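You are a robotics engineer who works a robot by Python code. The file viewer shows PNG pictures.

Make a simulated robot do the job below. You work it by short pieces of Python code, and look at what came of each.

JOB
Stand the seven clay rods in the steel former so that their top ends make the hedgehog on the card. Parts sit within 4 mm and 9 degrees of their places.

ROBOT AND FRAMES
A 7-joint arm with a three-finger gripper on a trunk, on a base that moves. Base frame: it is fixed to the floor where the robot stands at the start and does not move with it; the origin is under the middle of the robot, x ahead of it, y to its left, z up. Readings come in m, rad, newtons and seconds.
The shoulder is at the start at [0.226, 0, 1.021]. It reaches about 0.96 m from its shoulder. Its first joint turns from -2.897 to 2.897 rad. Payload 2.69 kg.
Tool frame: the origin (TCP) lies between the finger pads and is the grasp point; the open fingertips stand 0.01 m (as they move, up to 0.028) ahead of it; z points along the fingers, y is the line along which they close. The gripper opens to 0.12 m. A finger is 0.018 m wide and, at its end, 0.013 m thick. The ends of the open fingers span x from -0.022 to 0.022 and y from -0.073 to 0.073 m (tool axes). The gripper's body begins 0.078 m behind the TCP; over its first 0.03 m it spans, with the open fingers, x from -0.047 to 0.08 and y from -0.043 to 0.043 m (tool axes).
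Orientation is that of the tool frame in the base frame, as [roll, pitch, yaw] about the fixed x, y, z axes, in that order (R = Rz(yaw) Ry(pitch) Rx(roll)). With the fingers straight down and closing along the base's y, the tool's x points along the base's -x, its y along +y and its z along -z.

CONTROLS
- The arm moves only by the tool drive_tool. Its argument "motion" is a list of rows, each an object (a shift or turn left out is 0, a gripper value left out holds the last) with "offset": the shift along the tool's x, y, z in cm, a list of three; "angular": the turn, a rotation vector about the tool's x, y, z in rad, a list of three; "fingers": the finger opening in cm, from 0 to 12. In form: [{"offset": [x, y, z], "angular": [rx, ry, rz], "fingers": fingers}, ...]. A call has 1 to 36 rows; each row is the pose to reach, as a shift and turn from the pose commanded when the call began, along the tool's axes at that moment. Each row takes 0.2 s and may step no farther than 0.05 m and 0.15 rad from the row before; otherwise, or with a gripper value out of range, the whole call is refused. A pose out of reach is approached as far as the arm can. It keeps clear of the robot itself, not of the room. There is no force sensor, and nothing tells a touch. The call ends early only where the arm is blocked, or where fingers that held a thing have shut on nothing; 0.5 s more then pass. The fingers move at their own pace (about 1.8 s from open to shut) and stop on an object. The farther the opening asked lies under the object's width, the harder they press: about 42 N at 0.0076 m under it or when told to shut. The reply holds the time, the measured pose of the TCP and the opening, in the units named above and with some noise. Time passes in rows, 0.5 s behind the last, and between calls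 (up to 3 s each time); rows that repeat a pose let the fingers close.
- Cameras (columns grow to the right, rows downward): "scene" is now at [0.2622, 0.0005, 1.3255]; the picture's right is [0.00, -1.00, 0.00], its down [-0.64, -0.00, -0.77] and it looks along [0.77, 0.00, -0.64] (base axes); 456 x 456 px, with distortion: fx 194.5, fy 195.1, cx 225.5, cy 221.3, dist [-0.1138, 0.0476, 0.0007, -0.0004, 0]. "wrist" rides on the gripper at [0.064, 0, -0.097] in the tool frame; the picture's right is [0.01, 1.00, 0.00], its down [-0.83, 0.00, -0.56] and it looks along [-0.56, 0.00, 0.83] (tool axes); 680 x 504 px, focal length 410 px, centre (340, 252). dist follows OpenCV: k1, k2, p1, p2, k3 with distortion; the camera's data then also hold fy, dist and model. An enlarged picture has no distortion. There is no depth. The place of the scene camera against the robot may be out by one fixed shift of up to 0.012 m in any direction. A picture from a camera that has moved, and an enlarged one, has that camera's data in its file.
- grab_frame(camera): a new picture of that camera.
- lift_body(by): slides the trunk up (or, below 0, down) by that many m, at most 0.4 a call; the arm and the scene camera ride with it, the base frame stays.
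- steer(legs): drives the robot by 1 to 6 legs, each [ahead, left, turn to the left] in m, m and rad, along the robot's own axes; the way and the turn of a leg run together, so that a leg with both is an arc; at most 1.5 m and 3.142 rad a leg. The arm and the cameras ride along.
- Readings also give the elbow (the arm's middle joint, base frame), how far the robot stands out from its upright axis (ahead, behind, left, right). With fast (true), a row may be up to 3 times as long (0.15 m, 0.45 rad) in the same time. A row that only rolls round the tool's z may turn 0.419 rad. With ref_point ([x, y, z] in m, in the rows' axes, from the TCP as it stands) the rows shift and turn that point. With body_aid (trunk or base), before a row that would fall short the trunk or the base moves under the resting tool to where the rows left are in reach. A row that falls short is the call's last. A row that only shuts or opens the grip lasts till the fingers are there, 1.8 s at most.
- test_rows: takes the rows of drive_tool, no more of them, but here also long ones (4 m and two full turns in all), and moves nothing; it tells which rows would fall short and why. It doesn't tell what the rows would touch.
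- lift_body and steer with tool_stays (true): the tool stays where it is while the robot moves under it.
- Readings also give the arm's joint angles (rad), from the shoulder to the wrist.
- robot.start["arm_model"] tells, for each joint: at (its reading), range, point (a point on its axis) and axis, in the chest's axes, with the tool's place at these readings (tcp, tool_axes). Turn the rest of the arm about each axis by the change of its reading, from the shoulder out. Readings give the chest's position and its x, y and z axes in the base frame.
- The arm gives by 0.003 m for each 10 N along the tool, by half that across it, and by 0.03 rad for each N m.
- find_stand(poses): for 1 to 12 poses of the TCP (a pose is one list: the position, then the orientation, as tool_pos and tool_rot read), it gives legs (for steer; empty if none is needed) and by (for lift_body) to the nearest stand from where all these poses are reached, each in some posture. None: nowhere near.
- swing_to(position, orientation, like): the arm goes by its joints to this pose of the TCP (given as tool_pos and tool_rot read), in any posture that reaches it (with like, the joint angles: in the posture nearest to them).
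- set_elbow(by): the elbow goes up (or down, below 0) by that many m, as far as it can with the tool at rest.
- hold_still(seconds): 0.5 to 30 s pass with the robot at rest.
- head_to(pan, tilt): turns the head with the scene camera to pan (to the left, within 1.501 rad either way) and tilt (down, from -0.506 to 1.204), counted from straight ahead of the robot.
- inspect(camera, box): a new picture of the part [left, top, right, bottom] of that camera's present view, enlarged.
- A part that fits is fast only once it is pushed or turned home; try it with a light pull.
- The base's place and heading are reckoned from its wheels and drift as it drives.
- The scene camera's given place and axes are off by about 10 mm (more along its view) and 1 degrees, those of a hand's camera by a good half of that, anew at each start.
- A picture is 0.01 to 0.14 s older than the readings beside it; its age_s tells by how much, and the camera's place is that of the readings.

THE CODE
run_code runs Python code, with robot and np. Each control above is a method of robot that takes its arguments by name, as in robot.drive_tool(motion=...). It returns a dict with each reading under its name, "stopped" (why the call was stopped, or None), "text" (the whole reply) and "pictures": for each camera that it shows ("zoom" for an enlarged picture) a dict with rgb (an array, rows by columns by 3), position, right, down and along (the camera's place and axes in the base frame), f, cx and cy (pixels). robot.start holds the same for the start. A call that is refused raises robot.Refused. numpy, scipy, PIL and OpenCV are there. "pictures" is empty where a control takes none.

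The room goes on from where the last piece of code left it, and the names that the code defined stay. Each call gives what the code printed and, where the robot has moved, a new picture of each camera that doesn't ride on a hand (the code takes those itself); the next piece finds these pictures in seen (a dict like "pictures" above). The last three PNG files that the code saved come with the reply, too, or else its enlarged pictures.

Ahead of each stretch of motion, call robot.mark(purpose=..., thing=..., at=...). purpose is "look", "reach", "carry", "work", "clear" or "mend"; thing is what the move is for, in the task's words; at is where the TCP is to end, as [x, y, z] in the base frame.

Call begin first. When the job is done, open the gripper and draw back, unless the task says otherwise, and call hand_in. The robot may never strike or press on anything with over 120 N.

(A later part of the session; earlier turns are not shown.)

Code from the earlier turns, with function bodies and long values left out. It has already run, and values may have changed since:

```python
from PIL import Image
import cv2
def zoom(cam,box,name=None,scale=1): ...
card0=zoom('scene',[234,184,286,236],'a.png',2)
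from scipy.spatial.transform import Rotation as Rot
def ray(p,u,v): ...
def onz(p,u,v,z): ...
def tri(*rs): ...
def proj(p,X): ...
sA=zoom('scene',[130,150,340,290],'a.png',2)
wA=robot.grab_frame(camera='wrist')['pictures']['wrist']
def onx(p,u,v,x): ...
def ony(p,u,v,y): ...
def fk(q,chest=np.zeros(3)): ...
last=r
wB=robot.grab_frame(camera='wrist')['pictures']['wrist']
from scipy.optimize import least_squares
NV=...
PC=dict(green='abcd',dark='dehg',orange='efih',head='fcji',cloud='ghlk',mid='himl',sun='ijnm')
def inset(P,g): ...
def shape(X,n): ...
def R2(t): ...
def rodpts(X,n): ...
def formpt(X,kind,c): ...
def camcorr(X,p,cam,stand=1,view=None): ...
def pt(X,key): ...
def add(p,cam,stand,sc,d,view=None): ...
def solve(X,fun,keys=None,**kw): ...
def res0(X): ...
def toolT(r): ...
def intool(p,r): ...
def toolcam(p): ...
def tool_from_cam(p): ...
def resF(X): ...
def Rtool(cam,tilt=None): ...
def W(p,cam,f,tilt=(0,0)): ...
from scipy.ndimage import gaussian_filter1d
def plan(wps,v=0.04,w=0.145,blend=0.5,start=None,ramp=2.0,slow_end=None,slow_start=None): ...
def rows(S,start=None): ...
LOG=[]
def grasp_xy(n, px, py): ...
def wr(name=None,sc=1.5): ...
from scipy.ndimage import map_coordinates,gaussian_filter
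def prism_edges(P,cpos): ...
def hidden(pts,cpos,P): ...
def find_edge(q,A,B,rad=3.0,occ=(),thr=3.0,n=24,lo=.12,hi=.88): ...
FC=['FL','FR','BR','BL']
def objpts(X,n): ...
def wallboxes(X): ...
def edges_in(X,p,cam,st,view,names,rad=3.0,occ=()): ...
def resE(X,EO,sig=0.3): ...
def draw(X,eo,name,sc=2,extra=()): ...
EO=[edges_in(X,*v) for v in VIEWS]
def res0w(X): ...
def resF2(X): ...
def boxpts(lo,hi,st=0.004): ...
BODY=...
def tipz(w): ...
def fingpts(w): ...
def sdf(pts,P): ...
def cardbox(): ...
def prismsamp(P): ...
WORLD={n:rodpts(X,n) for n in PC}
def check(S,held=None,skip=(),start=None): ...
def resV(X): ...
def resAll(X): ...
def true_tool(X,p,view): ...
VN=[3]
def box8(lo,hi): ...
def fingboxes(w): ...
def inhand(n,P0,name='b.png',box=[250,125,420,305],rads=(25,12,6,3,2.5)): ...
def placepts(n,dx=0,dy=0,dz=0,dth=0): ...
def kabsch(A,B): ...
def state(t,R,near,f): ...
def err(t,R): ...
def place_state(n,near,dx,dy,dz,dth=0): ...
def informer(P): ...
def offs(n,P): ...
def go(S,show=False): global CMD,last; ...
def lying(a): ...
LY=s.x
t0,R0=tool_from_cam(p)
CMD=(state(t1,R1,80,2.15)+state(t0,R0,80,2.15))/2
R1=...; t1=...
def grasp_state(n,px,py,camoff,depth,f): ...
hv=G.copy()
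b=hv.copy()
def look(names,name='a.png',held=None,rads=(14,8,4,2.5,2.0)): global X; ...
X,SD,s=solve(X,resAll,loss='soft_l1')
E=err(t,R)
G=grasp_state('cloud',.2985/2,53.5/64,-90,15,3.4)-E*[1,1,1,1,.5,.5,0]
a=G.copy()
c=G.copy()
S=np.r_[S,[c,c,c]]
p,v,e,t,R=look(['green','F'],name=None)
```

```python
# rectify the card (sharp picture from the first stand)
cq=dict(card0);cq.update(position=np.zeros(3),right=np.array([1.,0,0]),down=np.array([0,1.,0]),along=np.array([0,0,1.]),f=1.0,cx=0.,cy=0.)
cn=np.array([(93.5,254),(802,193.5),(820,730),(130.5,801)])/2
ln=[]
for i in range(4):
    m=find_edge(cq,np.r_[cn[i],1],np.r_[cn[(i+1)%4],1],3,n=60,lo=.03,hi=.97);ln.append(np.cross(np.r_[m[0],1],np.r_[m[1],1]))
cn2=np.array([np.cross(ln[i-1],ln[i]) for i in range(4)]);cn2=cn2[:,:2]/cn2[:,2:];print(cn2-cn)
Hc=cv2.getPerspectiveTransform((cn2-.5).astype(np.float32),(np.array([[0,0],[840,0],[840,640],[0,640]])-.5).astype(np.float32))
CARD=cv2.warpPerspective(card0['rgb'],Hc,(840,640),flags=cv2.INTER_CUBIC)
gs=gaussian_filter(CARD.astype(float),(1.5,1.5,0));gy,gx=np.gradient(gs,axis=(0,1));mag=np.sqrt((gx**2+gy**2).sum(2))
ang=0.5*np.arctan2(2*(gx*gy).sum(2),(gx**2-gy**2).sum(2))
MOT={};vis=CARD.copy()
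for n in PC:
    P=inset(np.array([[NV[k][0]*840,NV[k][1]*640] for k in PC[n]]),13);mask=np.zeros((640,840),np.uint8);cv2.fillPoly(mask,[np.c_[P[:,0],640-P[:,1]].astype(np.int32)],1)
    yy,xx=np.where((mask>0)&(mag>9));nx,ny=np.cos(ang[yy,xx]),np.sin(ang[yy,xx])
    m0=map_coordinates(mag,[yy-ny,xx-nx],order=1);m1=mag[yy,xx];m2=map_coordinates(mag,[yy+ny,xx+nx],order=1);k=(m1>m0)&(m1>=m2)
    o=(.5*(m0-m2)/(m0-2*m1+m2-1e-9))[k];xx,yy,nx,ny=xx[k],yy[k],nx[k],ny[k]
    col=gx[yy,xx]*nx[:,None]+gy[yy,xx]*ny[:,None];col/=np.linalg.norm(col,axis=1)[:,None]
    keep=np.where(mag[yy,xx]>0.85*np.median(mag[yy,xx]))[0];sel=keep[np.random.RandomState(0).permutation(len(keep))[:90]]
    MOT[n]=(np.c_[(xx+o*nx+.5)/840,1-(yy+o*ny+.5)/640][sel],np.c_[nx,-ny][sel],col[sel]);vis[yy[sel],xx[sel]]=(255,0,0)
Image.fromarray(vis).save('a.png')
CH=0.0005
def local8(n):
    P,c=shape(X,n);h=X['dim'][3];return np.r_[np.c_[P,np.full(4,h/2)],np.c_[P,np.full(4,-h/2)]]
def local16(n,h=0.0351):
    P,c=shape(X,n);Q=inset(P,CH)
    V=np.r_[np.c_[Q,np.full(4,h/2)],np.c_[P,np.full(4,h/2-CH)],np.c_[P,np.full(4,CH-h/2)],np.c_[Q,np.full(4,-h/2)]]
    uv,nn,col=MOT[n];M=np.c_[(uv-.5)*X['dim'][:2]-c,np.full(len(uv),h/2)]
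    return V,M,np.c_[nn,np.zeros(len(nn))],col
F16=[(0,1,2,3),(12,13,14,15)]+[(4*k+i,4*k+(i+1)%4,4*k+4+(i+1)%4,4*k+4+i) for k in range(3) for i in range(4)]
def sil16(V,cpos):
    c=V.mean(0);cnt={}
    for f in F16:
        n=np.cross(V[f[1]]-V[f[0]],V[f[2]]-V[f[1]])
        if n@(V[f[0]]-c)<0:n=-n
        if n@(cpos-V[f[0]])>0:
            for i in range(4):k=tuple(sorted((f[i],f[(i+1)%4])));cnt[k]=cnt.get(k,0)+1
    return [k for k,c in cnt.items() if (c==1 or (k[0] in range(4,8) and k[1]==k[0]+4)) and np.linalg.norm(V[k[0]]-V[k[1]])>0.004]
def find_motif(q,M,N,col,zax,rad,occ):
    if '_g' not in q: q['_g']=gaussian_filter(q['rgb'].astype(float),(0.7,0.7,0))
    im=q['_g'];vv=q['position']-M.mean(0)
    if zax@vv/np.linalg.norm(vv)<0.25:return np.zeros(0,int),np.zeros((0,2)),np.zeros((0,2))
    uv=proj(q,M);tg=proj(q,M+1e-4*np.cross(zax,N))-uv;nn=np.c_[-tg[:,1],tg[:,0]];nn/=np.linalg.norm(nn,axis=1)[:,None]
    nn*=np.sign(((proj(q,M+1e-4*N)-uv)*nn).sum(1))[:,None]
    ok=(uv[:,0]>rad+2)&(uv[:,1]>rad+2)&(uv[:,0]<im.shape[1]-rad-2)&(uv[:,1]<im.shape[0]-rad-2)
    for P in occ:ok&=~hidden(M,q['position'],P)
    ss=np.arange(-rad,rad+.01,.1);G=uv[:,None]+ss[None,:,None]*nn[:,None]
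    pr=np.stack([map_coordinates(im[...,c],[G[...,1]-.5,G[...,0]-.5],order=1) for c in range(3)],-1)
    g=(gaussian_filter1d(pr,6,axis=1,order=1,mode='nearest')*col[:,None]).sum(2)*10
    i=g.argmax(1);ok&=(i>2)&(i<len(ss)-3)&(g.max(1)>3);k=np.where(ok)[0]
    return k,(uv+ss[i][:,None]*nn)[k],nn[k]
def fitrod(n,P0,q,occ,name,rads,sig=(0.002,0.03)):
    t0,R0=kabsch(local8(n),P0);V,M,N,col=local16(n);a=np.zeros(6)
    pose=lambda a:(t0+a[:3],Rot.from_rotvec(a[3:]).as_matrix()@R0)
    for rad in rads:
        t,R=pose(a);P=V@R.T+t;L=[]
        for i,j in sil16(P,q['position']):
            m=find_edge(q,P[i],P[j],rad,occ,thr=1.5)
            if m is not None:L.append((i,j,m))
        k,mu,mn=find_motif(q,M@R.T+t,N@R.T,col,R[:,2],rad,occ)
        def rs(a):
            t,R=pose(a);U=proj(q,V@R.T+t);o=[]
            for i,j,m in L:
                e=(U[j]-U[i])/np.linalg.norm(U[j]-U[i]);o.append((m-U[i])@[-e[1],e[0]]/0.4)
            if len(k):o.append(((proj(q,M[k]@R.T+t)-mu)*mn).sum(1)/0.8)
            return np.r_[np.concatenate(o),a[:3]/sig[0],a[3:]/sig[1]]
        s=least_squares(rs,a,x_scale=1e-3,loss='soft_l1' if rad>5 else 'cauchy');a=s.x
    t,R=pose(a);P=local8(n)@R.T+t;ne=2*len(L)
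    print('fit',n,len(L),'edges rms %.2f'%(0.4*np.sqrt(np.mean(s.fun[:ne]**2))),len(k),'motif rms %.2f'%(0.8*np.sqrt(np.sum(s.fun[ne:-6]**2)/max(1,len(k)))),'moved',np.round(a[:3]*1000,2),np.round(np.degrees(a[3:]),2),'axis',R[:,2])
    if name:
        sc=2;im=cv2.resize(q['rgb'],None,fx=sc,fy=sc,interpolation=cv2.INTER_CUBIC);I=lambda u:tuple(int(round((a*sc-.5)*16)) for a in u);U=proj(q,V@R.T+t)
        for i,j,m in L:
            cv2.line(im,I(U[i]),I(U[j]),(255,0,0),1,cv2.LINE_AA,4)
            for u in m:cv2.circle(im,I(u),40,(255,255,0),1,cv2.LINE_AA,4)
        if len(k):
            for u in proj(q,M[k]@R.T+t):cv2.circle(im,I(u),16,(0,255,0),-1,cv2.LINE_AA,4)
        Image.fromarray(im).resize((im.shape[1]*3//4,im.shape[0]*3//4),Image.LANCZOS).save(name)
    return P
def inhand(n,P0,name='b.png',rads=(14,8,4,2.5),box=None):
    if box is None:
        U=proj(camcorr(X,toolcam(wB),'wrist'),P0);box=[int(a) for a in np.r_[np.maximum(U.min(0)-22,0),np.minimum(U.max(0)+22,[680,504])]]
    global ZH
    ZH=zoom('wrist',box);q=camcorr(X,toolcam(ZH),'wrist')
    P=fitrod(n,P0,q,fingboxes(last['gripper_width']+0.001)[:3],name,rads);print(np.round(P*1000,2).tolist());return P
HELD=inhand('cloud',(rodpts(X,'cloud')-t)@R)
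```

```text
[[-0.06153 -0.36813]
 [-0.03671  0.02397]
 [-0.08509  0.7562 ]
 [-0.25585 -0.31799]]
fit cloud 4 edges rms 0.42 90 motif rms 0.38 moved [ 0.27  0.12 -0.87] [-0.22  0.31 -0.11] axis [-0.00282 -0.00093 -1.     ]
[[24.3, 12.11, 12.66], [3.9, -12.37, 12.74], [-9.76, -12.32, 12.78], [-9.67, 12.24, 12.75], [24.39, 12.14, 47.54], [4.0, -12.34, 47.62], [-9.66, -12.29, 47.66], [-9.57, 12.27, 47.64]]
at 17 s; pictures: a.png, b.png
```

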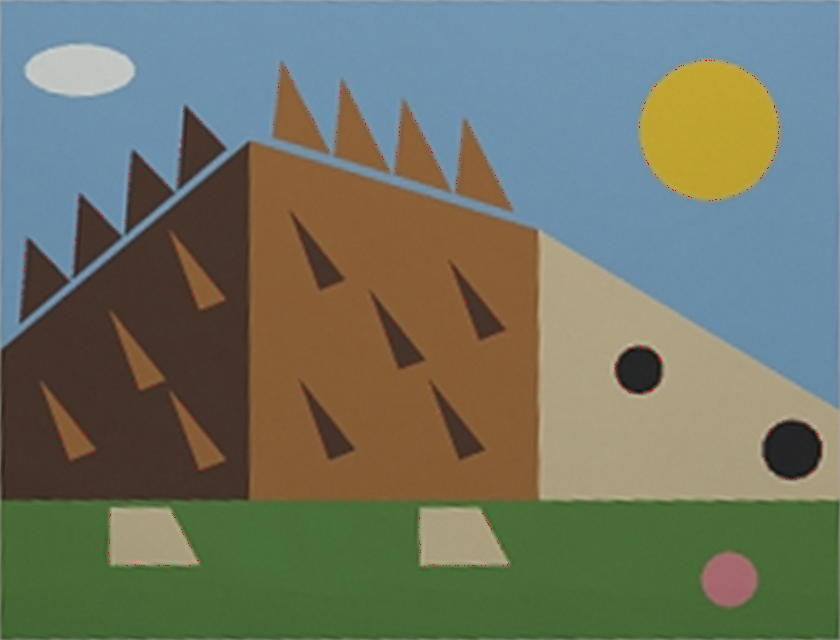

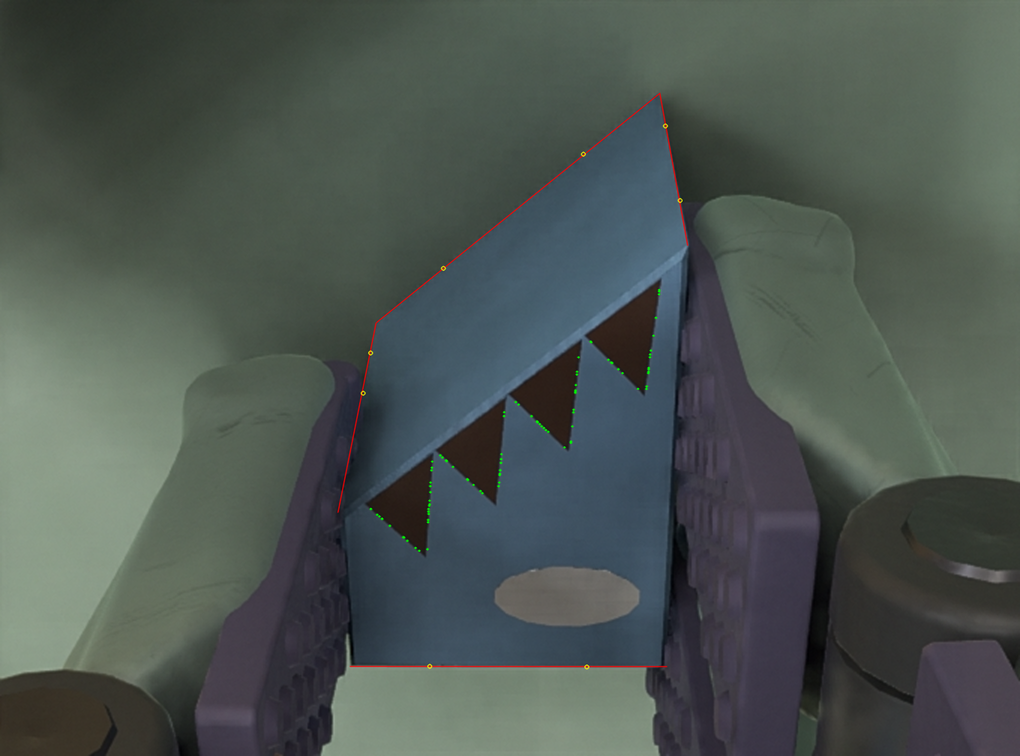

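```python
def inhand(n,P0,name='b.png',rads=(14,8,4,2.5),box=None,sz=0.0001):
    if box is None:
        U=proj(camcorr(X,toolcam(wB),'wrist'),P0);box=[int(a) for a in np.r_[np.maximum(U.min(0)-22,0),np.minimum(U.max(0)+22,[680,504])]]
    global ZH
    ZH=zoom('wrist',box);q=camcorr(X,toolcam(ZH),'wrist')
    P=fitrod(n,P0,q,fingboxes(last['gripper_width']+0.001)[:3],name,rads)
    if sz:
        # depth along the line of sight is weakly seen: keep the known height
        c=P.mean(0);d=c-q['position'];P=P+d*(P0.mean(0)[2]-c[2])/d[2]
    print(np.round(P*1000,2).tolist());return P
HELD=inhand('cloud',(rodpts(X,'cloud')-t)@R,name=None)
robot.mark(purpose='carry',thing='sky clay rod with the cloud',at=[float(a) for a in place_state('cloud',180,0,0,0)[:3]])
a=CMD.copy();a[2]+=0.006
r=go(plan([a],v=0.006))
H2=inhand('cloud',HELD)
```

```text
fit cloud 4 edges rms 0.44 90 motif rms 0.38 moved [ 0.27  0.12 -0.86] [-0.22  0.3  -0.1 ] axis [-0.00261 -0.00091 -1.     ]
[[23.86, 12.09, 13.53], [3.46, -12.39, 13.61], [-10.2, -12.34, 13.64], [-10.11, 12.22, 13.62], [23.95, 12.13, 48.42], [3.55, -12.36, 48.49], [-10.11, -12.31, 48.53], [-10.02, 12.25, 48.51]]
{'t': 18.0, 'tool_pos': [1.0304, -0.0489, 0.8139], 'tool_rot': [3.139, -0.003, 0.943], 'gripper_width': 0.0244, 'joint angles': [-1.311, 1.574, 1.487, 2.299, -1.628, -1.628, 1.201], 'elbow': [0.8046, 0.2353, 1.0236]}
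CMD [ 1.0286  -0.04825  0.8136  53.8865   0.00064  0.00123  1.6    ]
fit cloud 4 edges rms 0.40 90 motif rms 0.37 moved [ 0.47  0.02 -0.9 ] [ 0.02  0.04 -0.05] axis [-0.00325 -0.0006  -0.99999]
[[23.87, 12.08, 13.52], [3.46, -12.39, 13.6], [-10.21, -12.33, 13.65], [-10.1, 12.23, 13.63], [23.98, 12.1, 48.41], [3.57, -12.37, 48.49], [-10.09, -12.31, 48.53], [-9.98, 12.25, 48.52]]
at 18 s; pictures: scene, b.png
```

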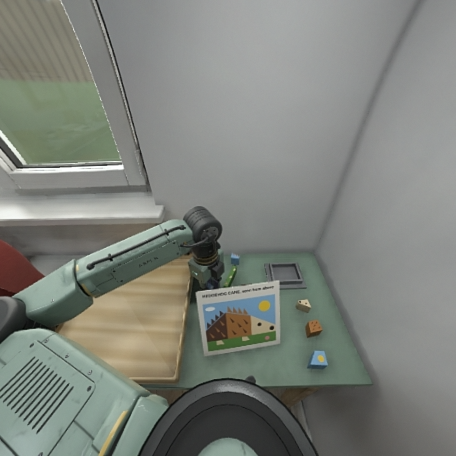

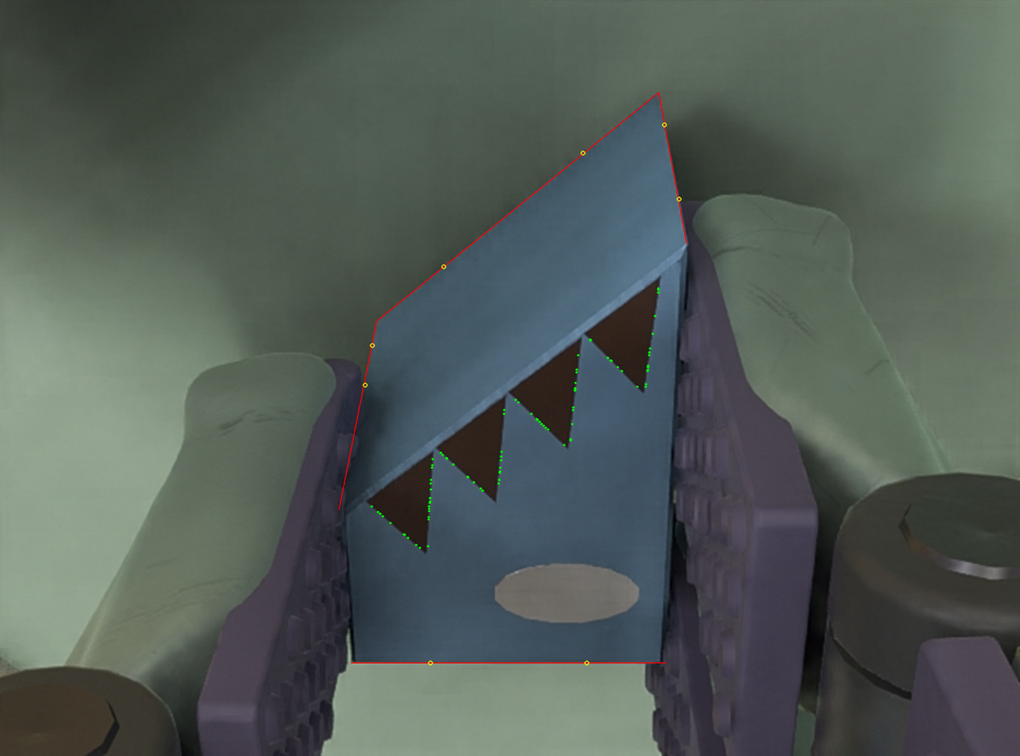

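```python
HELD=H2
E=err(t,R);E[4:6]=[0,-0.003]
hv=place_state('cloud',180,2,-2,18+5)-E;print(hv)
a=CMD.copy();a[2]+=0.042;a[3]+=4
b=CMD+(hv-CMD)*[.62,.5,0,.5,.5,.5,0];b[2]=a[2]+0.012
c_=hv.copy();c_[2]+=0.014
S=plan([a,b,c_,hv],blend=0.7,slow_start=0.025,slow_end=0.008)
print(len(S));check(S,HELD,skip=['cloud']);check(S[2:],HELD,skip=['cloud'],start=S[1])
print(robot.test_rows(motion=rows(S))['text'])
```

```text
[  1.11515  -0.27052   0.84363 180.23604  -0.00058  -0.00025   1.6    ]
21
{'hand-green': (np.float64(11.5), 1), 'hand-card': (np.float64(17.5), 1), 'rod-green': (np.float64(12.9), 3), 'rod-dark': (np.float64(25.6), 6), 'rod-former': (np.float64(11.0), 20)}
{'hand-green': (np.float64(14.1), 0), 'hand-card': (np.float64(17.5), 0), 'rod-green': (np.float64(12.9), 1), 'rod-dark': (np.float64(25.6), 4), 'rod-former': (np.float64(11.0), 18)}
every row is in reach
at 18 s; pictures: scene
```

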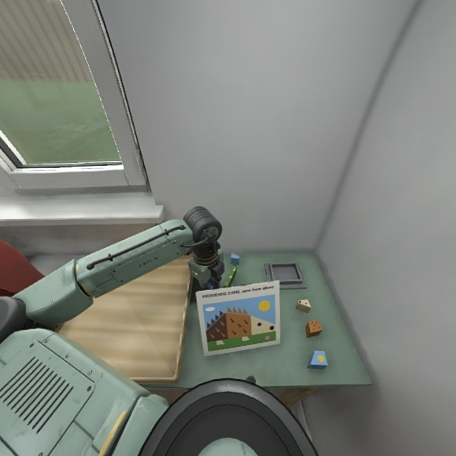

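```python
E[2]=0
hv=place_state('cloud',180,2,-2,18+5)-E
c_=hv.copy();c_[2]+=0.014
S=plan([a,b,c_,hv],blend=0.7,slow_start=0.025,slow_end=0.008)
r=go(S)
HELD=inhand('cloud',HELD)
p,v,e,t,R=look(['F','mid'],held=HELD)
offs('cloud',HELD@R.T+t)
```

```text
{'t': 22.5, 'tool_pos': [1.1171, -0.2702, 0.838], 'tool_rot': [-3.14, -0.001, -3.138], 'gripper_width': 0.0244, 'joint angles': [-0.609, 1.831, 1.614, 1.906, -1.803, -1.443, -1.288], 'elbow': [0.983, 0.0658, 1.1104]}
CMD [  1.11515  -0.27052   0.83769 180.23604  -0.00058  -0.00025   1.6    ]
fit cloud 5 edges rms 0.56 90 motif rms 0.39 moved [ 0.36  0.01 -0.72] [-0.02  0.    0.05] axis [-0.00327 -0.00092 -0.99999]
[[23.86, 12.09, 13.52], [3.47, -12.4, 13.61], [-10.19, -12.35, 13.65], [-10.1, 12.21, 13.63], [23.97, 12.12, 48.4], [3.58, -12.36, 48.49], [-10.08, -12.31, 48.54], [-9.99, 12.24, 48.52]]
v9 15 edges rms 0.39 [-0.52244 -0.10778  0.59185  1.97845  0.1287   4.09189]
 true [ 1.11616 -0.27065  0.83798] z [-0.0002  -0.00313 -1.     ] 
 err [ 1.   -0.13  0.29  0.08 -2.54  0.46  0.  ] reading err [ 1.95  0.32  0.31 -0.03 -1.01  1.25  0.  ]
cloud offset from nominal: top [[1.88, -2.53, 23.35], [1.92, -2.58, 23.33], [1.94, -2.58, 23.28], [1.94, -2.53, 23.23]] 
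   bottom [[1.95, -2.65, 23.35], [1.99, -2.7, 23.33], [2.02, -2.7, 23.28], [2.02, -2.65, 23.23]]
at 22 s; pictures: scene, b.png, a.png
```

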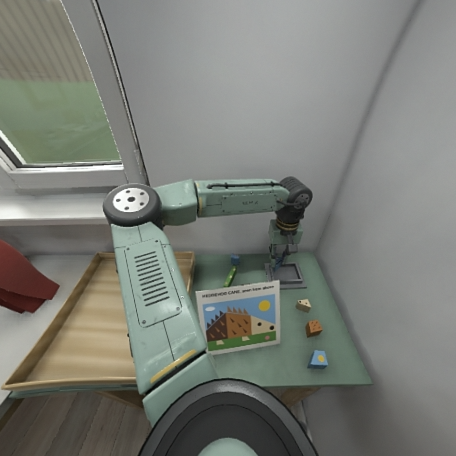

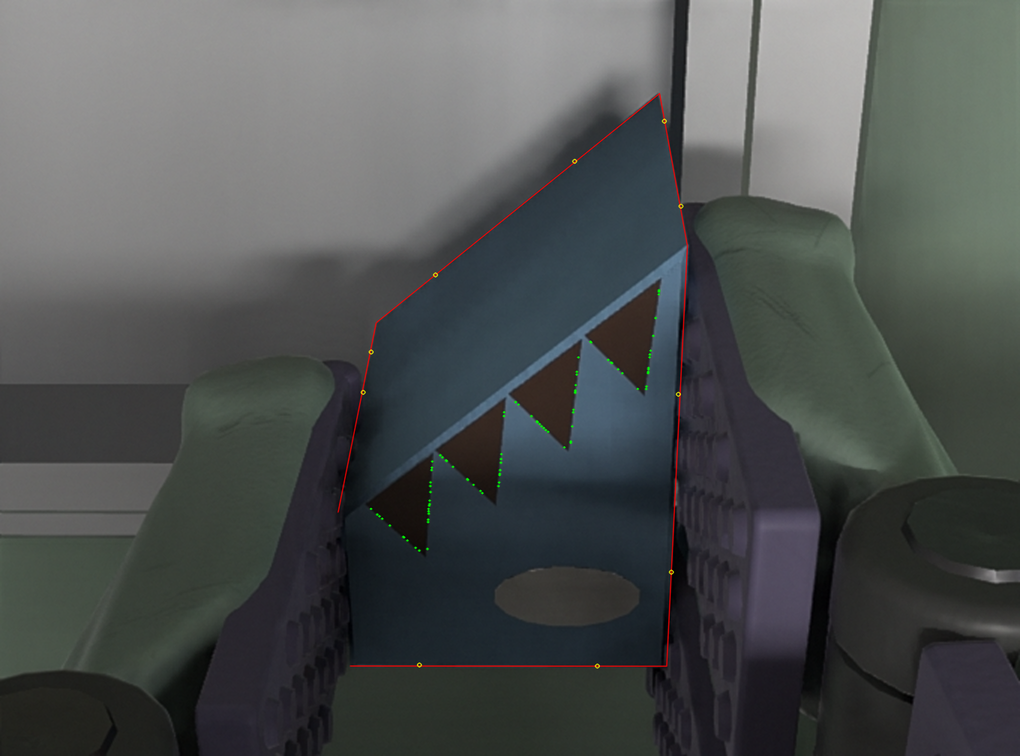

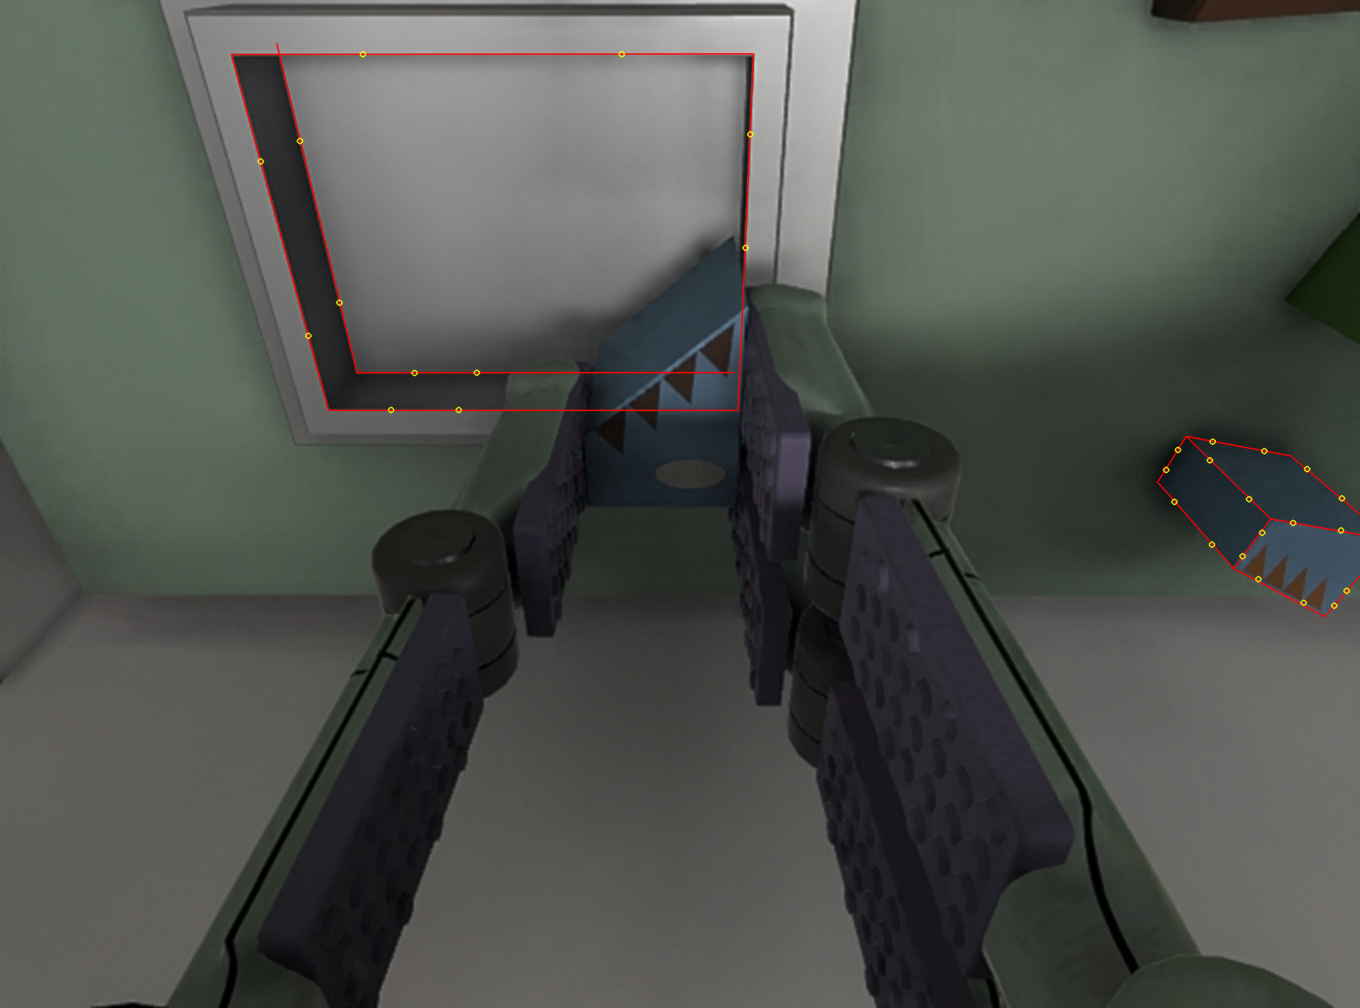

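```python
EO.append(e)
zf=zoom('wrist',[100,10,400,230]);occ=[P@R.T+t for P in fingboxes(0.0244)]+[HELD@R.T+t]
EO.append(edges_in(X,zf,'wrist',1,v,['F'],3,occ));print(len(EO[-1][4]))
X,SD,s=solve(X,resAll,loss='soft_l1')
for k in ('wrist','zt','dim','fdim','former','mid',v): print(k,X[k],SD[k])
t,R=true_tool(X,p,v);E=err(t,R);offs('cloud',HELD@R.T+t)
def gaps():
    return (X['fdim'][:2]-X['dim'][:2])*500+X['dim'][2]*1000
gx_,gy_=gaps();print(gx_,gy_)
S=plan([place_state('cloud',180,1.2,-1.2,14)-E,place_state('cloud',180,-gx_+0.1,gy_-0.1,2.5)-E,place_state('cloud',180,-gx_+0.1,gy_-0.1,0.1)-E],v=0.007,blend=0.3)
print(S)
r=go(S)
HELD=inhand('cloud',HELD)
p,v,e,t,R=look(['F','mid'],held=HELD)
offs('cloud',HELD@R.T+t)
```

```text
6
wrist [ 0.0024  -0.00173 -0.00086 -0.0099  -0.0003   0.00068] [0.00012 0.00056 0.00094 0.0005  0.00083 0.00095]
zt [0.75927] [0.00113]
dim [0.08386 0.06368 0.00024 0.03487] [0.00014 0.00014 0.00002 0.00006]
fdim [0.08455 0.0646  0.0059  0.01938 0.00707 0.02497] [0.00015 0.00012 0.00016 0.00018 0.00013 0.00011]
former [ 1.09773 -0.29832 -1.55946] [0.00037 0.00045 0.00148]
mid [ 1.16008 -0.13128  1.39168] [0.00031 0.00033 0.0036 ]
v9 [-0.00019 -0.00013  0.00052  0.00288  0.00076  0.00393] [0.00044 0.00045 0.00029 0.00127 0.00146 0.00089]
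cloud offset from nominal: top [[1.98, -2.43, 23.13], [2.03, -2.48, 23.07], [2.06, -2.47, 23.02], [2.06, -2.42, 22.99]] 
   bottom [[2.03, -2.57, 23.11], [2.08, -2.62, 23.06], [2.11, -2.62, 23.0], [2.1, -2.56, 22.97]]
0.5826575183340188 0.7025380626485663
[[  1.11534  -0.27039   0.83625 180.25665  -0.00037  -0.00091   1.6    ]
 [  1.11591  -0.26998   0.83193 180.31776   0.00026  -0.00285   1.6    ]
 [  1.11672  -0.26932   0.8262  180.3638    0.00073  -0.00432   1.6    ]
 [  1.11759  -0.26848   0.8205  180.36549   0.00075  -0.00437   1.6    ]
 [  1.11806  -0.26804   0.8162  180.36549   0.00075  -0.00437   1.6    ]
 [  1.11812  -0.26798   0.81475 180.36549   0.00075  -0.00437   1.6    ]]
{'t': 23.8, 'tool_pos': [1.1197, -0.2677, 0.8166], 'tool_rot': [-3.14, 0.003, -3.132], 'gripper_width': 0.0244, 'joint angles': [-0.607, 1.798, 1.651, 1.911, -1.758, -1.419, -1.297], 'elbow': [0.9858, 0.0667, 1.0947]}
CMD [  1.11812  -0.26798   0.81475 180.36549   0.00075  -0.00437   1.6    ]
fit cloud 4 edges rms 0.62 90 motif rms 0.38 moved [ 0.38 -0.02 -0.79] [ 0.07 -0.1  -0.  ] axis [-0.00153  0.00036 -1.     ]
[[23.87, 12.07, 13.58], [3.48, -12.41, 13.6], [-10.18, -12.35, 13.62], [-10.09, 12.2, 13.63], [23.92, 12.06, 48.45], [3.53, -12.42, 48.47], [-10.13, -12.37, 48.49], [-10.04, 12.19, 48.5]]
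v10 12 edges rms 0.36 [-0.76425 -1.00165 -0.5308   0.64762  0.27819  3.80609]
 true [ 1.11874 -0.26822  0.81557] z [ 0.00316 -0.00206 -0.99999] 
 err [ 0.62 -0.24  0.82  0.24 -2.8   1.21  0.  ] reading err [ 1.58  0.28  1.85  0.18 -2.31  1.36  0.  ]
cloud offset from nominal: top [[-0.23, -0.11, 0.68], [-0.29, -0.04, 0.77], [-0.33, -0.04, 0.8], [-0.33, -0.11, 0.74]] 
   bottom [[-0.14, -0.05, 0.68], [-0.2, 0.02, 0.77], [-0.24, 0.02, 0.8], [-0.24, -0.05, 0.74]]
at 24 s; pictures: scene, b.png, a.png
```

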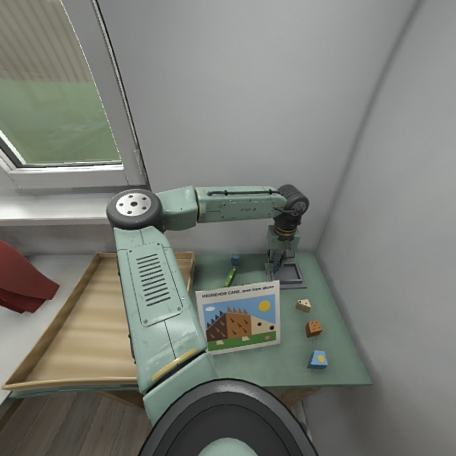

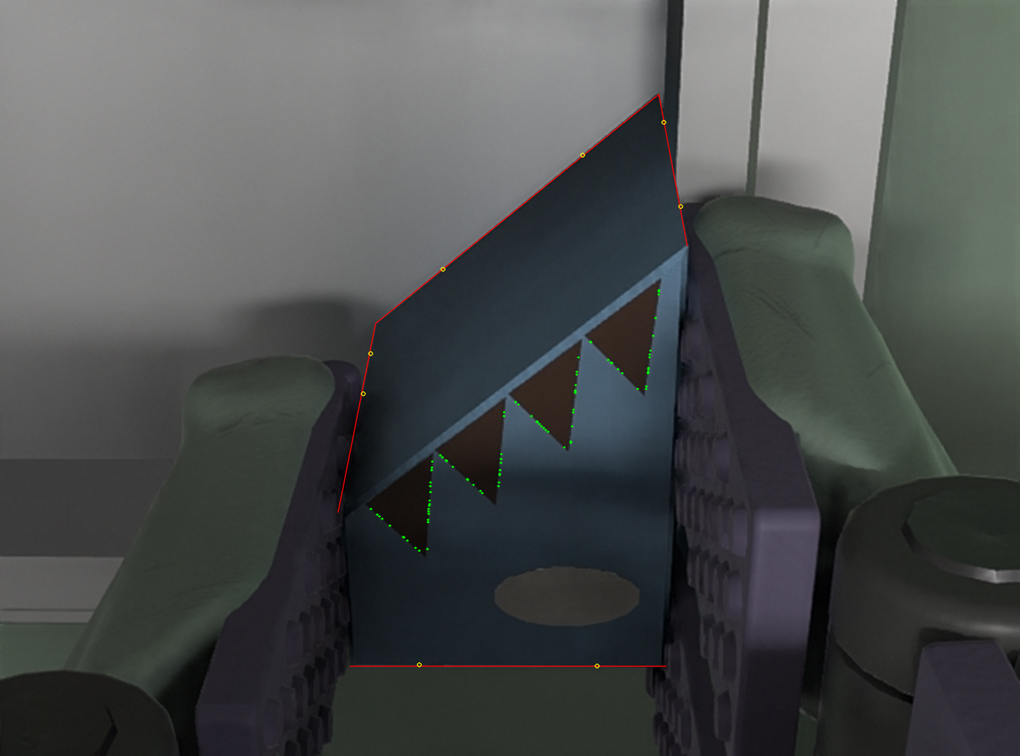

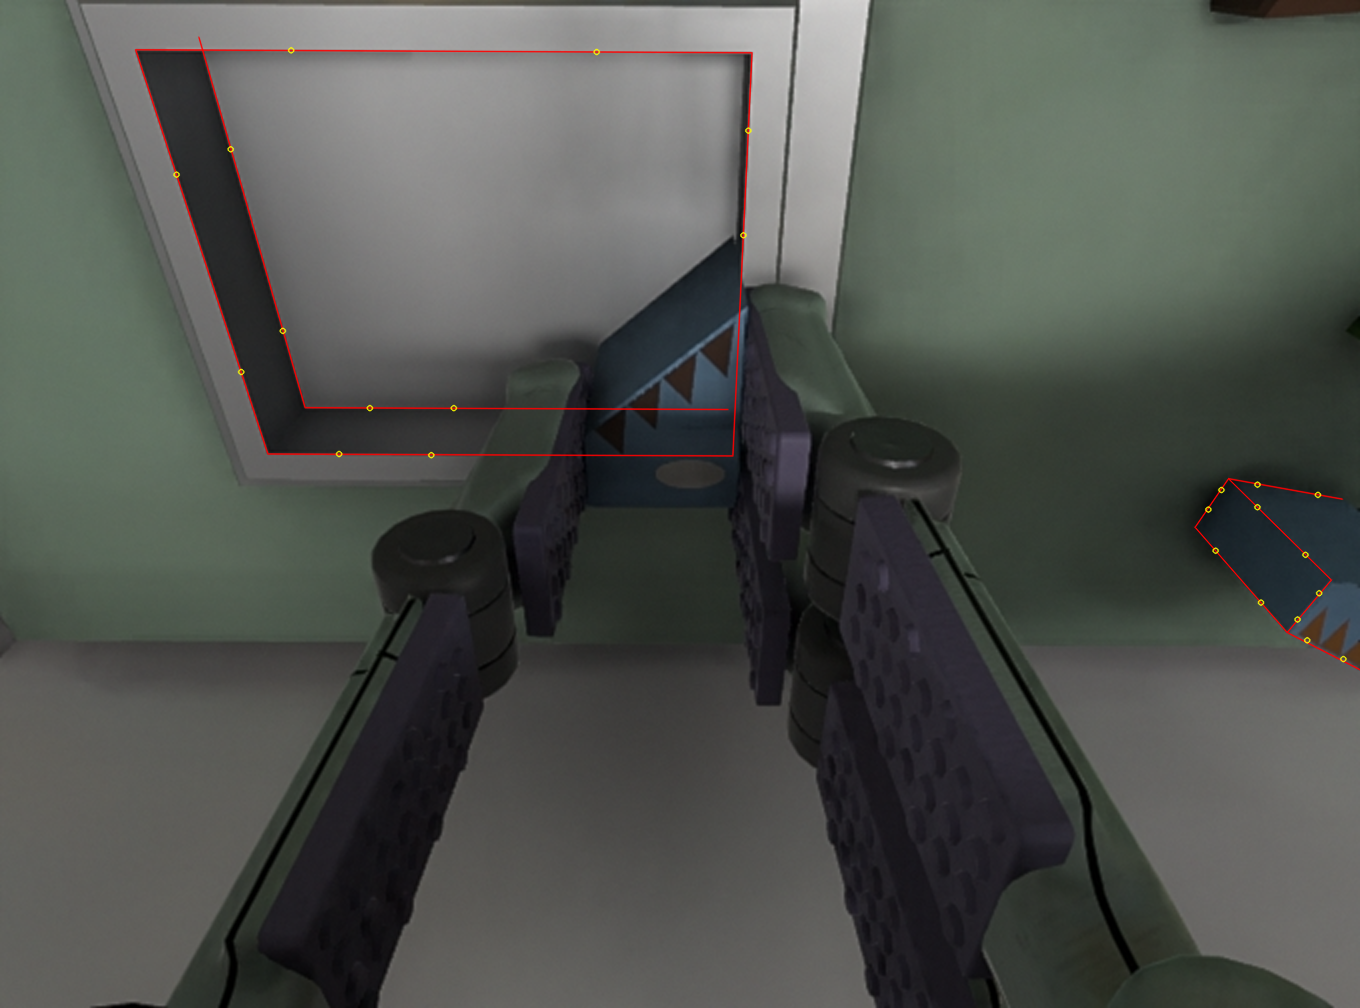

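```python
E=err(t,R);E[4:6]=place_state('cloud',180,0,0,0)[4:6]-CMD[4:6]
a=place_state('cloud',180,-gx_,gy_,0.1)-E;print((a-CMD)*1000)
r=go([a])
HELD=inhand('cloud',HELD,name=None)
p,v,e,t,R=look(['F','mid'],held=HELD,name=None)
offs('cloud',HELD@R.T+t)
zoom('scene',[255,240,315,300],'a.png',2)
```

```text
[   0.79493    0.26115   -0.64898 -168.09512    0.         0.         0.     ]
{'t': 24.0, 'tool_pos': [1.1198, -0.2677, 0.8165], 'tool_rot': [-3.141, 0.001, -3.132], 'gripper_width': 0.0244, 'joint angles': [-0.607, 1.798, 1.651, 1.908, -1.759, -1.419, -1.295], 'elbow': [0.9858, 0.0667, 1.0947]}
CMD [  1.11892  -0.26772   0.8141  180.19739   0.00075  -0.00437   1.6    ]
fit cloud 4 edges rms 0.57 90 motif rms 0.37 moved [ 0.41  0.02 -0.81] [-0.02  0.01 -0.02] axis [-0.00172  0.00003 -1.     ]
[[23.87, 12.07, 13.57], [3.47, -12.4, 13.61], [-10.18, -12.35, 13.63], [-10.08, 12.21, 13.63], [23.93, 12.07, 48.44], [3.53, -12.4, 48.48], [-10.12, -12.35, 48.5], [-10.02, 12.2, 48.5]]
v11 12 edges rms 0.36 [-0.88568 -0.26112 -0.36071  0.03395 -0.06563  3.93275]
 true [ 1.11876 -0.26822  0.81554] z [ 0.00155 -0.00133 -1.     ] 
 err [-0.15 -0.5   1.44  0.4  -2.08  2.82  0.  ] reading err [ 0.88  0.02  2.4   0.35 -1.33  3.37  0.  ]
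cloud offset from nominal: top [[-0.23, -0.11, 0.7], [-0.3, -0.03, 0.73], [-0.34, -0.03, 0.73], [-0.34, -0.11, 0.7]] 
   bottom [[-0.19, -0.12, 0.7], [-0.25, -0.04, 0.73], [-0.29, -0.04, 0.73], [-0.29, -0.12, 0.7]]
at 24 s; pictures: scene, a.png
```

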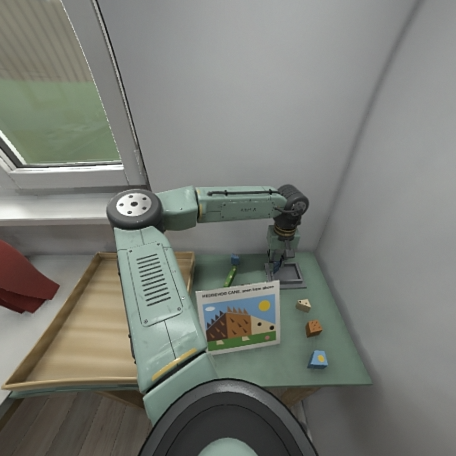

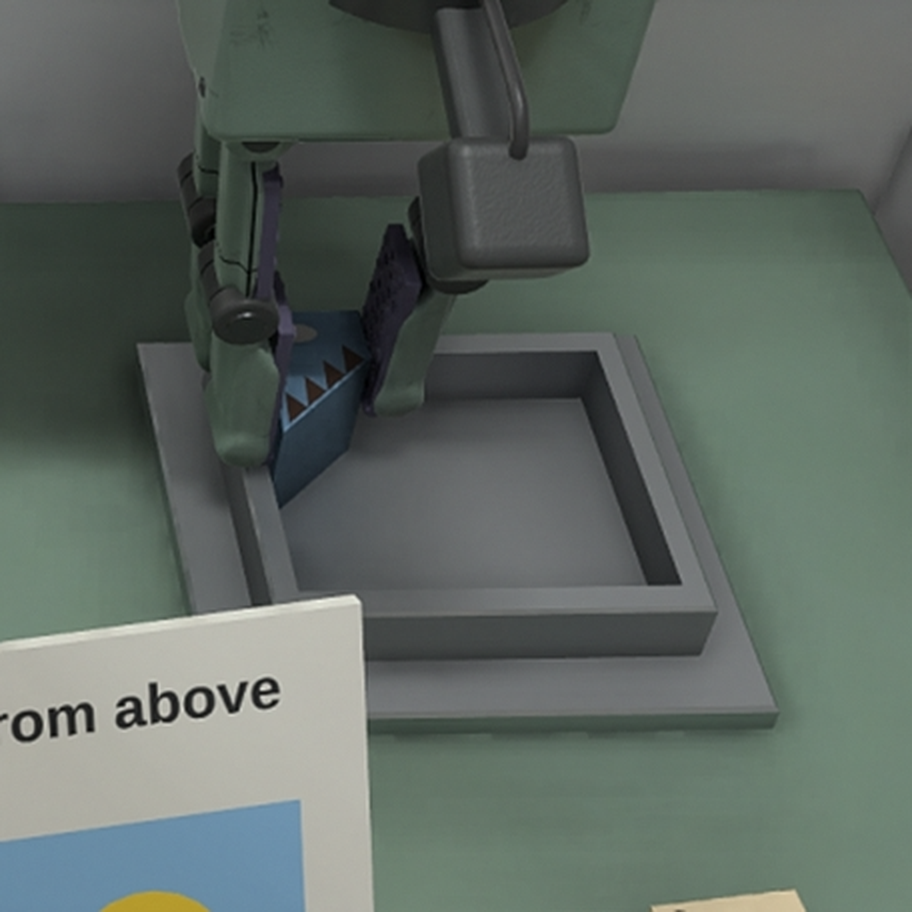

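```python
qa=camcorr(X,sA,'scene',0);qb=camcorr(X,wA,'wrist',0)
print('tray',tri(ray(qa,207,261),ray(qb,114,322)),tri(ray(qa,207,162),ray(qb,190,501),ray(camcorr(X,wB,'wrist'),210,249)))
WORLD['tray']=box8([0.80,0.008,0.759],[1.2,0.39,0.812]);WORLD['cloud']=placepts('cloud',-0.3,0.3)
WORLD['foot']=np.array([[x,y,z] for z in (0.759,0.765) for x,y in [(0.99,-0.225),(0.963,-0.028),(0.856,-0.043),(0.884,-0.241)]])
WORLD['plate']=np.array([formpt(X,k,c) for k in ('pt','pb') for c in FC]);WORLD['table']=box8([0.797,-0.44,0.7],[1.203,0.4,X['zt'][0]])
aa=np.linspace(0,2*np.pi,24,endpoint=False)
BODY=np.r_[BODY,np.concatenate([np.c_[rr*np.cos(aa),rr*np.sin(aa),np.full(24,z)] for z,rr in [(-.15,.036),(-.165,.046),(-.18,.046),(-.2,.055),(-.22,.062),(-.24,.062),(-.27,.055)]])]
def lean(h,a): return np.radians(a)*np.array([-np.sin(np.radians(h)),np.cos(np.radians(h))])
hd=np.degrees(LY[2]);ax=np.array([np.cos(LY[2]),np.sin(LY[2]),0])
AL=22
Rm=Rtool(hd,lean(hd,AL));print(Rm)
tip=np.r_[LY[:2],X['zt'][0]+0.0098]+0.005*ax
GM=W(tip-0.028*Rm[:,2],hd,3.6,lean(hd,AL));print(GM);check([GM],start=GM)
HM=(WORLD['dark']-GM[:3])@Rm;print(HM*1000)
def setdown(x,y,h,be,H):
    R=Rtool(h+180,lean(h,be));t=np.array([x,y,0])-0.028*R[:,2];t[2]=X['zt'][0]-(H@R.T)[:,2].min();return W(t,h+180,2.46,lean(h,be))
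for x,y,h,be in [(1.035,-0.19,90,65),(1.035,-0.195,95,65),(1.04,-0.195,100,66),(1.04,-0.195,100,64),(1.04,-0.195,100,68)]:
    D=setdown(x,y,h,be,HM);print(x,y,h,be);check([D],HM,skip=['dark'],start=D)
```

```text
tray (array([0.80526, 0.01077, 0.79739]), [0.0013, 0.0013]) (array([1.17449, 0.0143 , 0.80112]), [0.0004, 0.0005, 0.0005])
[[-0.06496  0.99754  0.02624]
 [ 0.92491  0.07006 -0.37369]
 [-0.37461  0.      -0.92718]]
[ 1.0465  -0.14967  0.79503 94.01723 -0.38303 -0.0269   3.6    ]
{'hand-green': (np.float64(4.1), 0), 'hand-dark': (np.float64(5.7), 0), 'hand-table': (np.float64(1.8), 0), 'hand-card': (np.float64(28.5), 0)}
[[ 15.22384  12.28699  32.44274]
 [ 15.22384 -12.28699  32.44274]
 [  2.07067 -12.28699  -0.1125 ]
 [  9.68301  12.28699  18.72871]
 [-17.13677  12.28699  45.51728]
 [-17.13677 -12.28699  45.51728]
 [-30.28994 -12.28699  12.96203]
 [-22.67759  12.28699  31.80324]]
1.035 -0.19 90 65
{'hand-green': (np.float64(7.2), 0), 'hand-tray': (np.float64(10.1), 0), 'hand-foot': (np.float64(23.9), 0), 'hand-table': (np.float64(3.0), 0), 'rod-table': (np.float64(0.0), 0), 'rod-former': (np.float64(21.3), 0)}
1.035 -0.195 95 65
{'hand-green': (np.float64(6.1), 0), 'hand-tray': (np.float64(10.1), 0), 'hand-foot': (np.float64(23.3), 0), 'hand-table': (np.float64(3.0), 0), 'hand-card': (np.float64(26.6), 0), 'hand-former': (np.float64(29.8), 0), 'rod-table': (np.float64(0.0), 0), 'rod-former': (np.float64(19.3), 0)}
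1.04 -0.195 100 66
{'hand-green': (np.float64(5.0), 0), 'hand-tray': (np.float64(9.5), 0), 'hand-foot': (np.float64(25.6), 0), 'hand-table': (np.float64(2.7), 0), 'hand-card': (np.float64(19.9), 0), 'hand-former': (np.float64(29.0), 0), 'rod-table': (np.float64(0.0), 0), 'rod-former': (np.float64(18.9), 0)}
1.04 -0.195 100 64
{'hand-green': (np.float64(7.8), 0), 'hand-tray': (np.float64(13.6), 0), 'hand-foot': (np.float64(25.8), 0), 'hand-table': (np.float64(3.3), 0), 'hand-card': (np.float64(15.6), 0), 'hand-former': (np.float64(28.9), 0), 'rod-plate': (np.float64(29.8), 0), 'rod-table': (np.float64(0.0), 0), 'rod-former': (np.float64(18.7), 0)}
1.04 -0.195 100 68
{'hand-green': (np.float64(5.4), 0), 'hand-tray': (np.float64(4.1), 0), 'hand-foot': (np.float64(25.3), 0), 'hand-table': (np.float64(2.1), 0), 'hand-card': (np.float64(23.8), 0), 'hand-former': (np.float64(29.1), 0), 'rod-table': (np.float64(0.0), 0), 'rod-former': (np.float64(19.2), 0)}
at 24 s; pictures: none, as the robot has not moved
```

```python
WORLD['tray']=box8([0.80,0.008,0.759],[1.2,0.39,0.804])
GM[6]=3.3
o=CMD.copy();o[6]=3.3;o[2]+=0.001
a=o.copy();a[2]+=0.032;a[3]-=3
hv=GM.copy();hv[2]+=0.036;hv[1]-=0.004
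b=(a+hv)/2;b[2]=0.858;b[0]+=0.012
c_=hv.copy();c_[2]+=0.012
S=np.r_[[o,o],plan([a,b,c_,hv],start=o,blend=0.6,slow_start=0.02,slow_end=0.01)]
print(len(S));check(S[1:],start=o)
print(robot.test_rows(motion=rows(S))['text'])
D=setdown(1.038,-0.195,95,64,HM);g0=GM.copy();g0[6]=2.46
def mendpath(g0,D):
    a=g0.copy();a[2]+=0.05;a[1]-=0.015
    m=(g0+D)/2;m[:3]=[1.085,-0.185,0.86]
    c_=D.copy();c_[2]+=0.05;d_=D.copy();d_[2]+=0.012
    return plan([a,m,c_,d_],start=g0,blend=0.8,slow_start=0.025,slow_end=0.015)
SM=mendpath(g0,D);print(len(SM));check(SM,HM,skip=['dark'],start=g0)
T_=np.r_[S[4::4],[GM],SM[1::2],[D]]
print(robot.test_rows(motion=rows(T_))['text'])
```

```text
18
{'hand-green': (np.float64(16.5), 16), 'hand-dark': (np.float64(4.4), 16), 'hand-cloud': (np.float64(3.2), 2), 'hand-plate': (np.float64(20.8), 0), 'hand-table': (np.float64(27.9), 0), 'hand-card': (np.float64(27.3), 15), 'hand-former': (np.float64(2.9), 0)}
every row is in reach
29
{'hand-green': (np.float64(5.7), 0), 'hand-foot': (np.float64(26.4), 28), 'hand-table': (np.float64(1.6), 0), 'hand-card': (np.float64(15.4), 16), 'hand-former': (np.float64(27.1), 24), 'rod-table': (np.float64(-0.0), 0), 'rod-former': (np.float64(19.8), 25)}
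every row is in reach
at 24 s; pictures: scene
```

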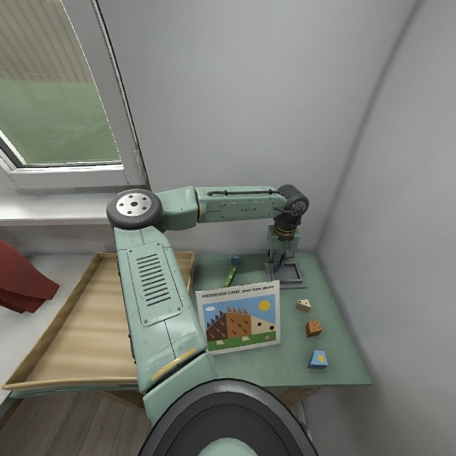

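```python
o=CMD.copy();o[6]=3.3
a=o.copy();a[2]+=0.026
robot.mark(purpose='clear',thing='sky clay rod with the cloud',at=[float(k) for k in a[:3]])
r=go(np.r_[[o],plan([a],start=o,v=0.025)])
p,v,e,t,R=look(['F','mid'],name=None,held=(WORLD['cloud']-CMD[:3])@Rtool(CMD[3],CMD[4:6]))
def standing(n,P0,v,name='b.png',rads=(14,8,4,2.5),others=(),cam='wrist'):
    base=p if cam=='wrist' else robot.grab_frame(camera='scene')['pictures']['scene']
    U=proj(camcorr(X,base,cam,1,v),P0);box=[int(a) for a in np.r_[np.maximum(U.min(0)-22,0),np.minimum(U.max(0)+22,base['rgb'].shape[1::-1])]]
    z=zoom(cam,box);q=camcorr(X,z,cam,1,v)
    occ=[B@R.T+t for B in fingboxes(last['gripper_width'])]+wallboxes(X)+[WORLD[k] for k in others]
    P=fitrod(n,P0,q,occ,name,rads,sig=(0.002,np.array([0.003,0.003,0.05])))
    c=P.mean(0);d=c-q['position'];return P+d*(P0.mean(0)[2]-c[2])/d[2]
WORLD['cloud']=standing('cloud',WORLD['cloud'],v);offs('cloud',WORLD['cloud'])
```

```text
{'t': 25.6, 'tool_pos': [1.1203, -0.2675, 0.8405], 'tool_rot': [-3.141, 0.001, -3.132], 'gripper_width': 0.0323, 'joint angles': [-0.611, 1.833, 1.614, 1.895, -1.805, -1.447, -1.281], 'elbow': [0.9818, 0.0671, 1.1115]}
CMD [  1.11892  -0.26772   0.8401  180.19739   0.00075  -0.00437   3.3    ]
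v12 15 edges rms 0.35 [-1.0575  -0.96256  0.23506  0.24317  0.50904  1.78599]
 true [ 1.11997 -0.2682   0.83985] z [ 0.00031 -0.00077 -1.     ] 
 err [ 1.05 -0.48 -0.25  0.38 -1.52  4.06  0.  ] reading err [ 1.38  0.22  0.4   0.35 -1.33  3.37  0.  ]
fit cloud 6 edges rms 0.58 90 motif rms 0.36 moved [-0.37  0.39  1.31] [0.18 0.14 0.12] axis [ 0.00244 -0.00319  0.99999]
cloud offset from nominal: top [[-0.57, 0.5, 0.09], [-0.61, 0.55, -0.04], [-0.64, 0.55, -0.07], [-0.64, 0.5, 0.01]] 
   bottom [[-0.68, 0.41, 0.09], [-0.72, 0.46, -0.04], [-0.75, 0.46, -0.07], [-0.75, 0.41, 0.01]]
at 26 s; pictures: scene, b.png
```

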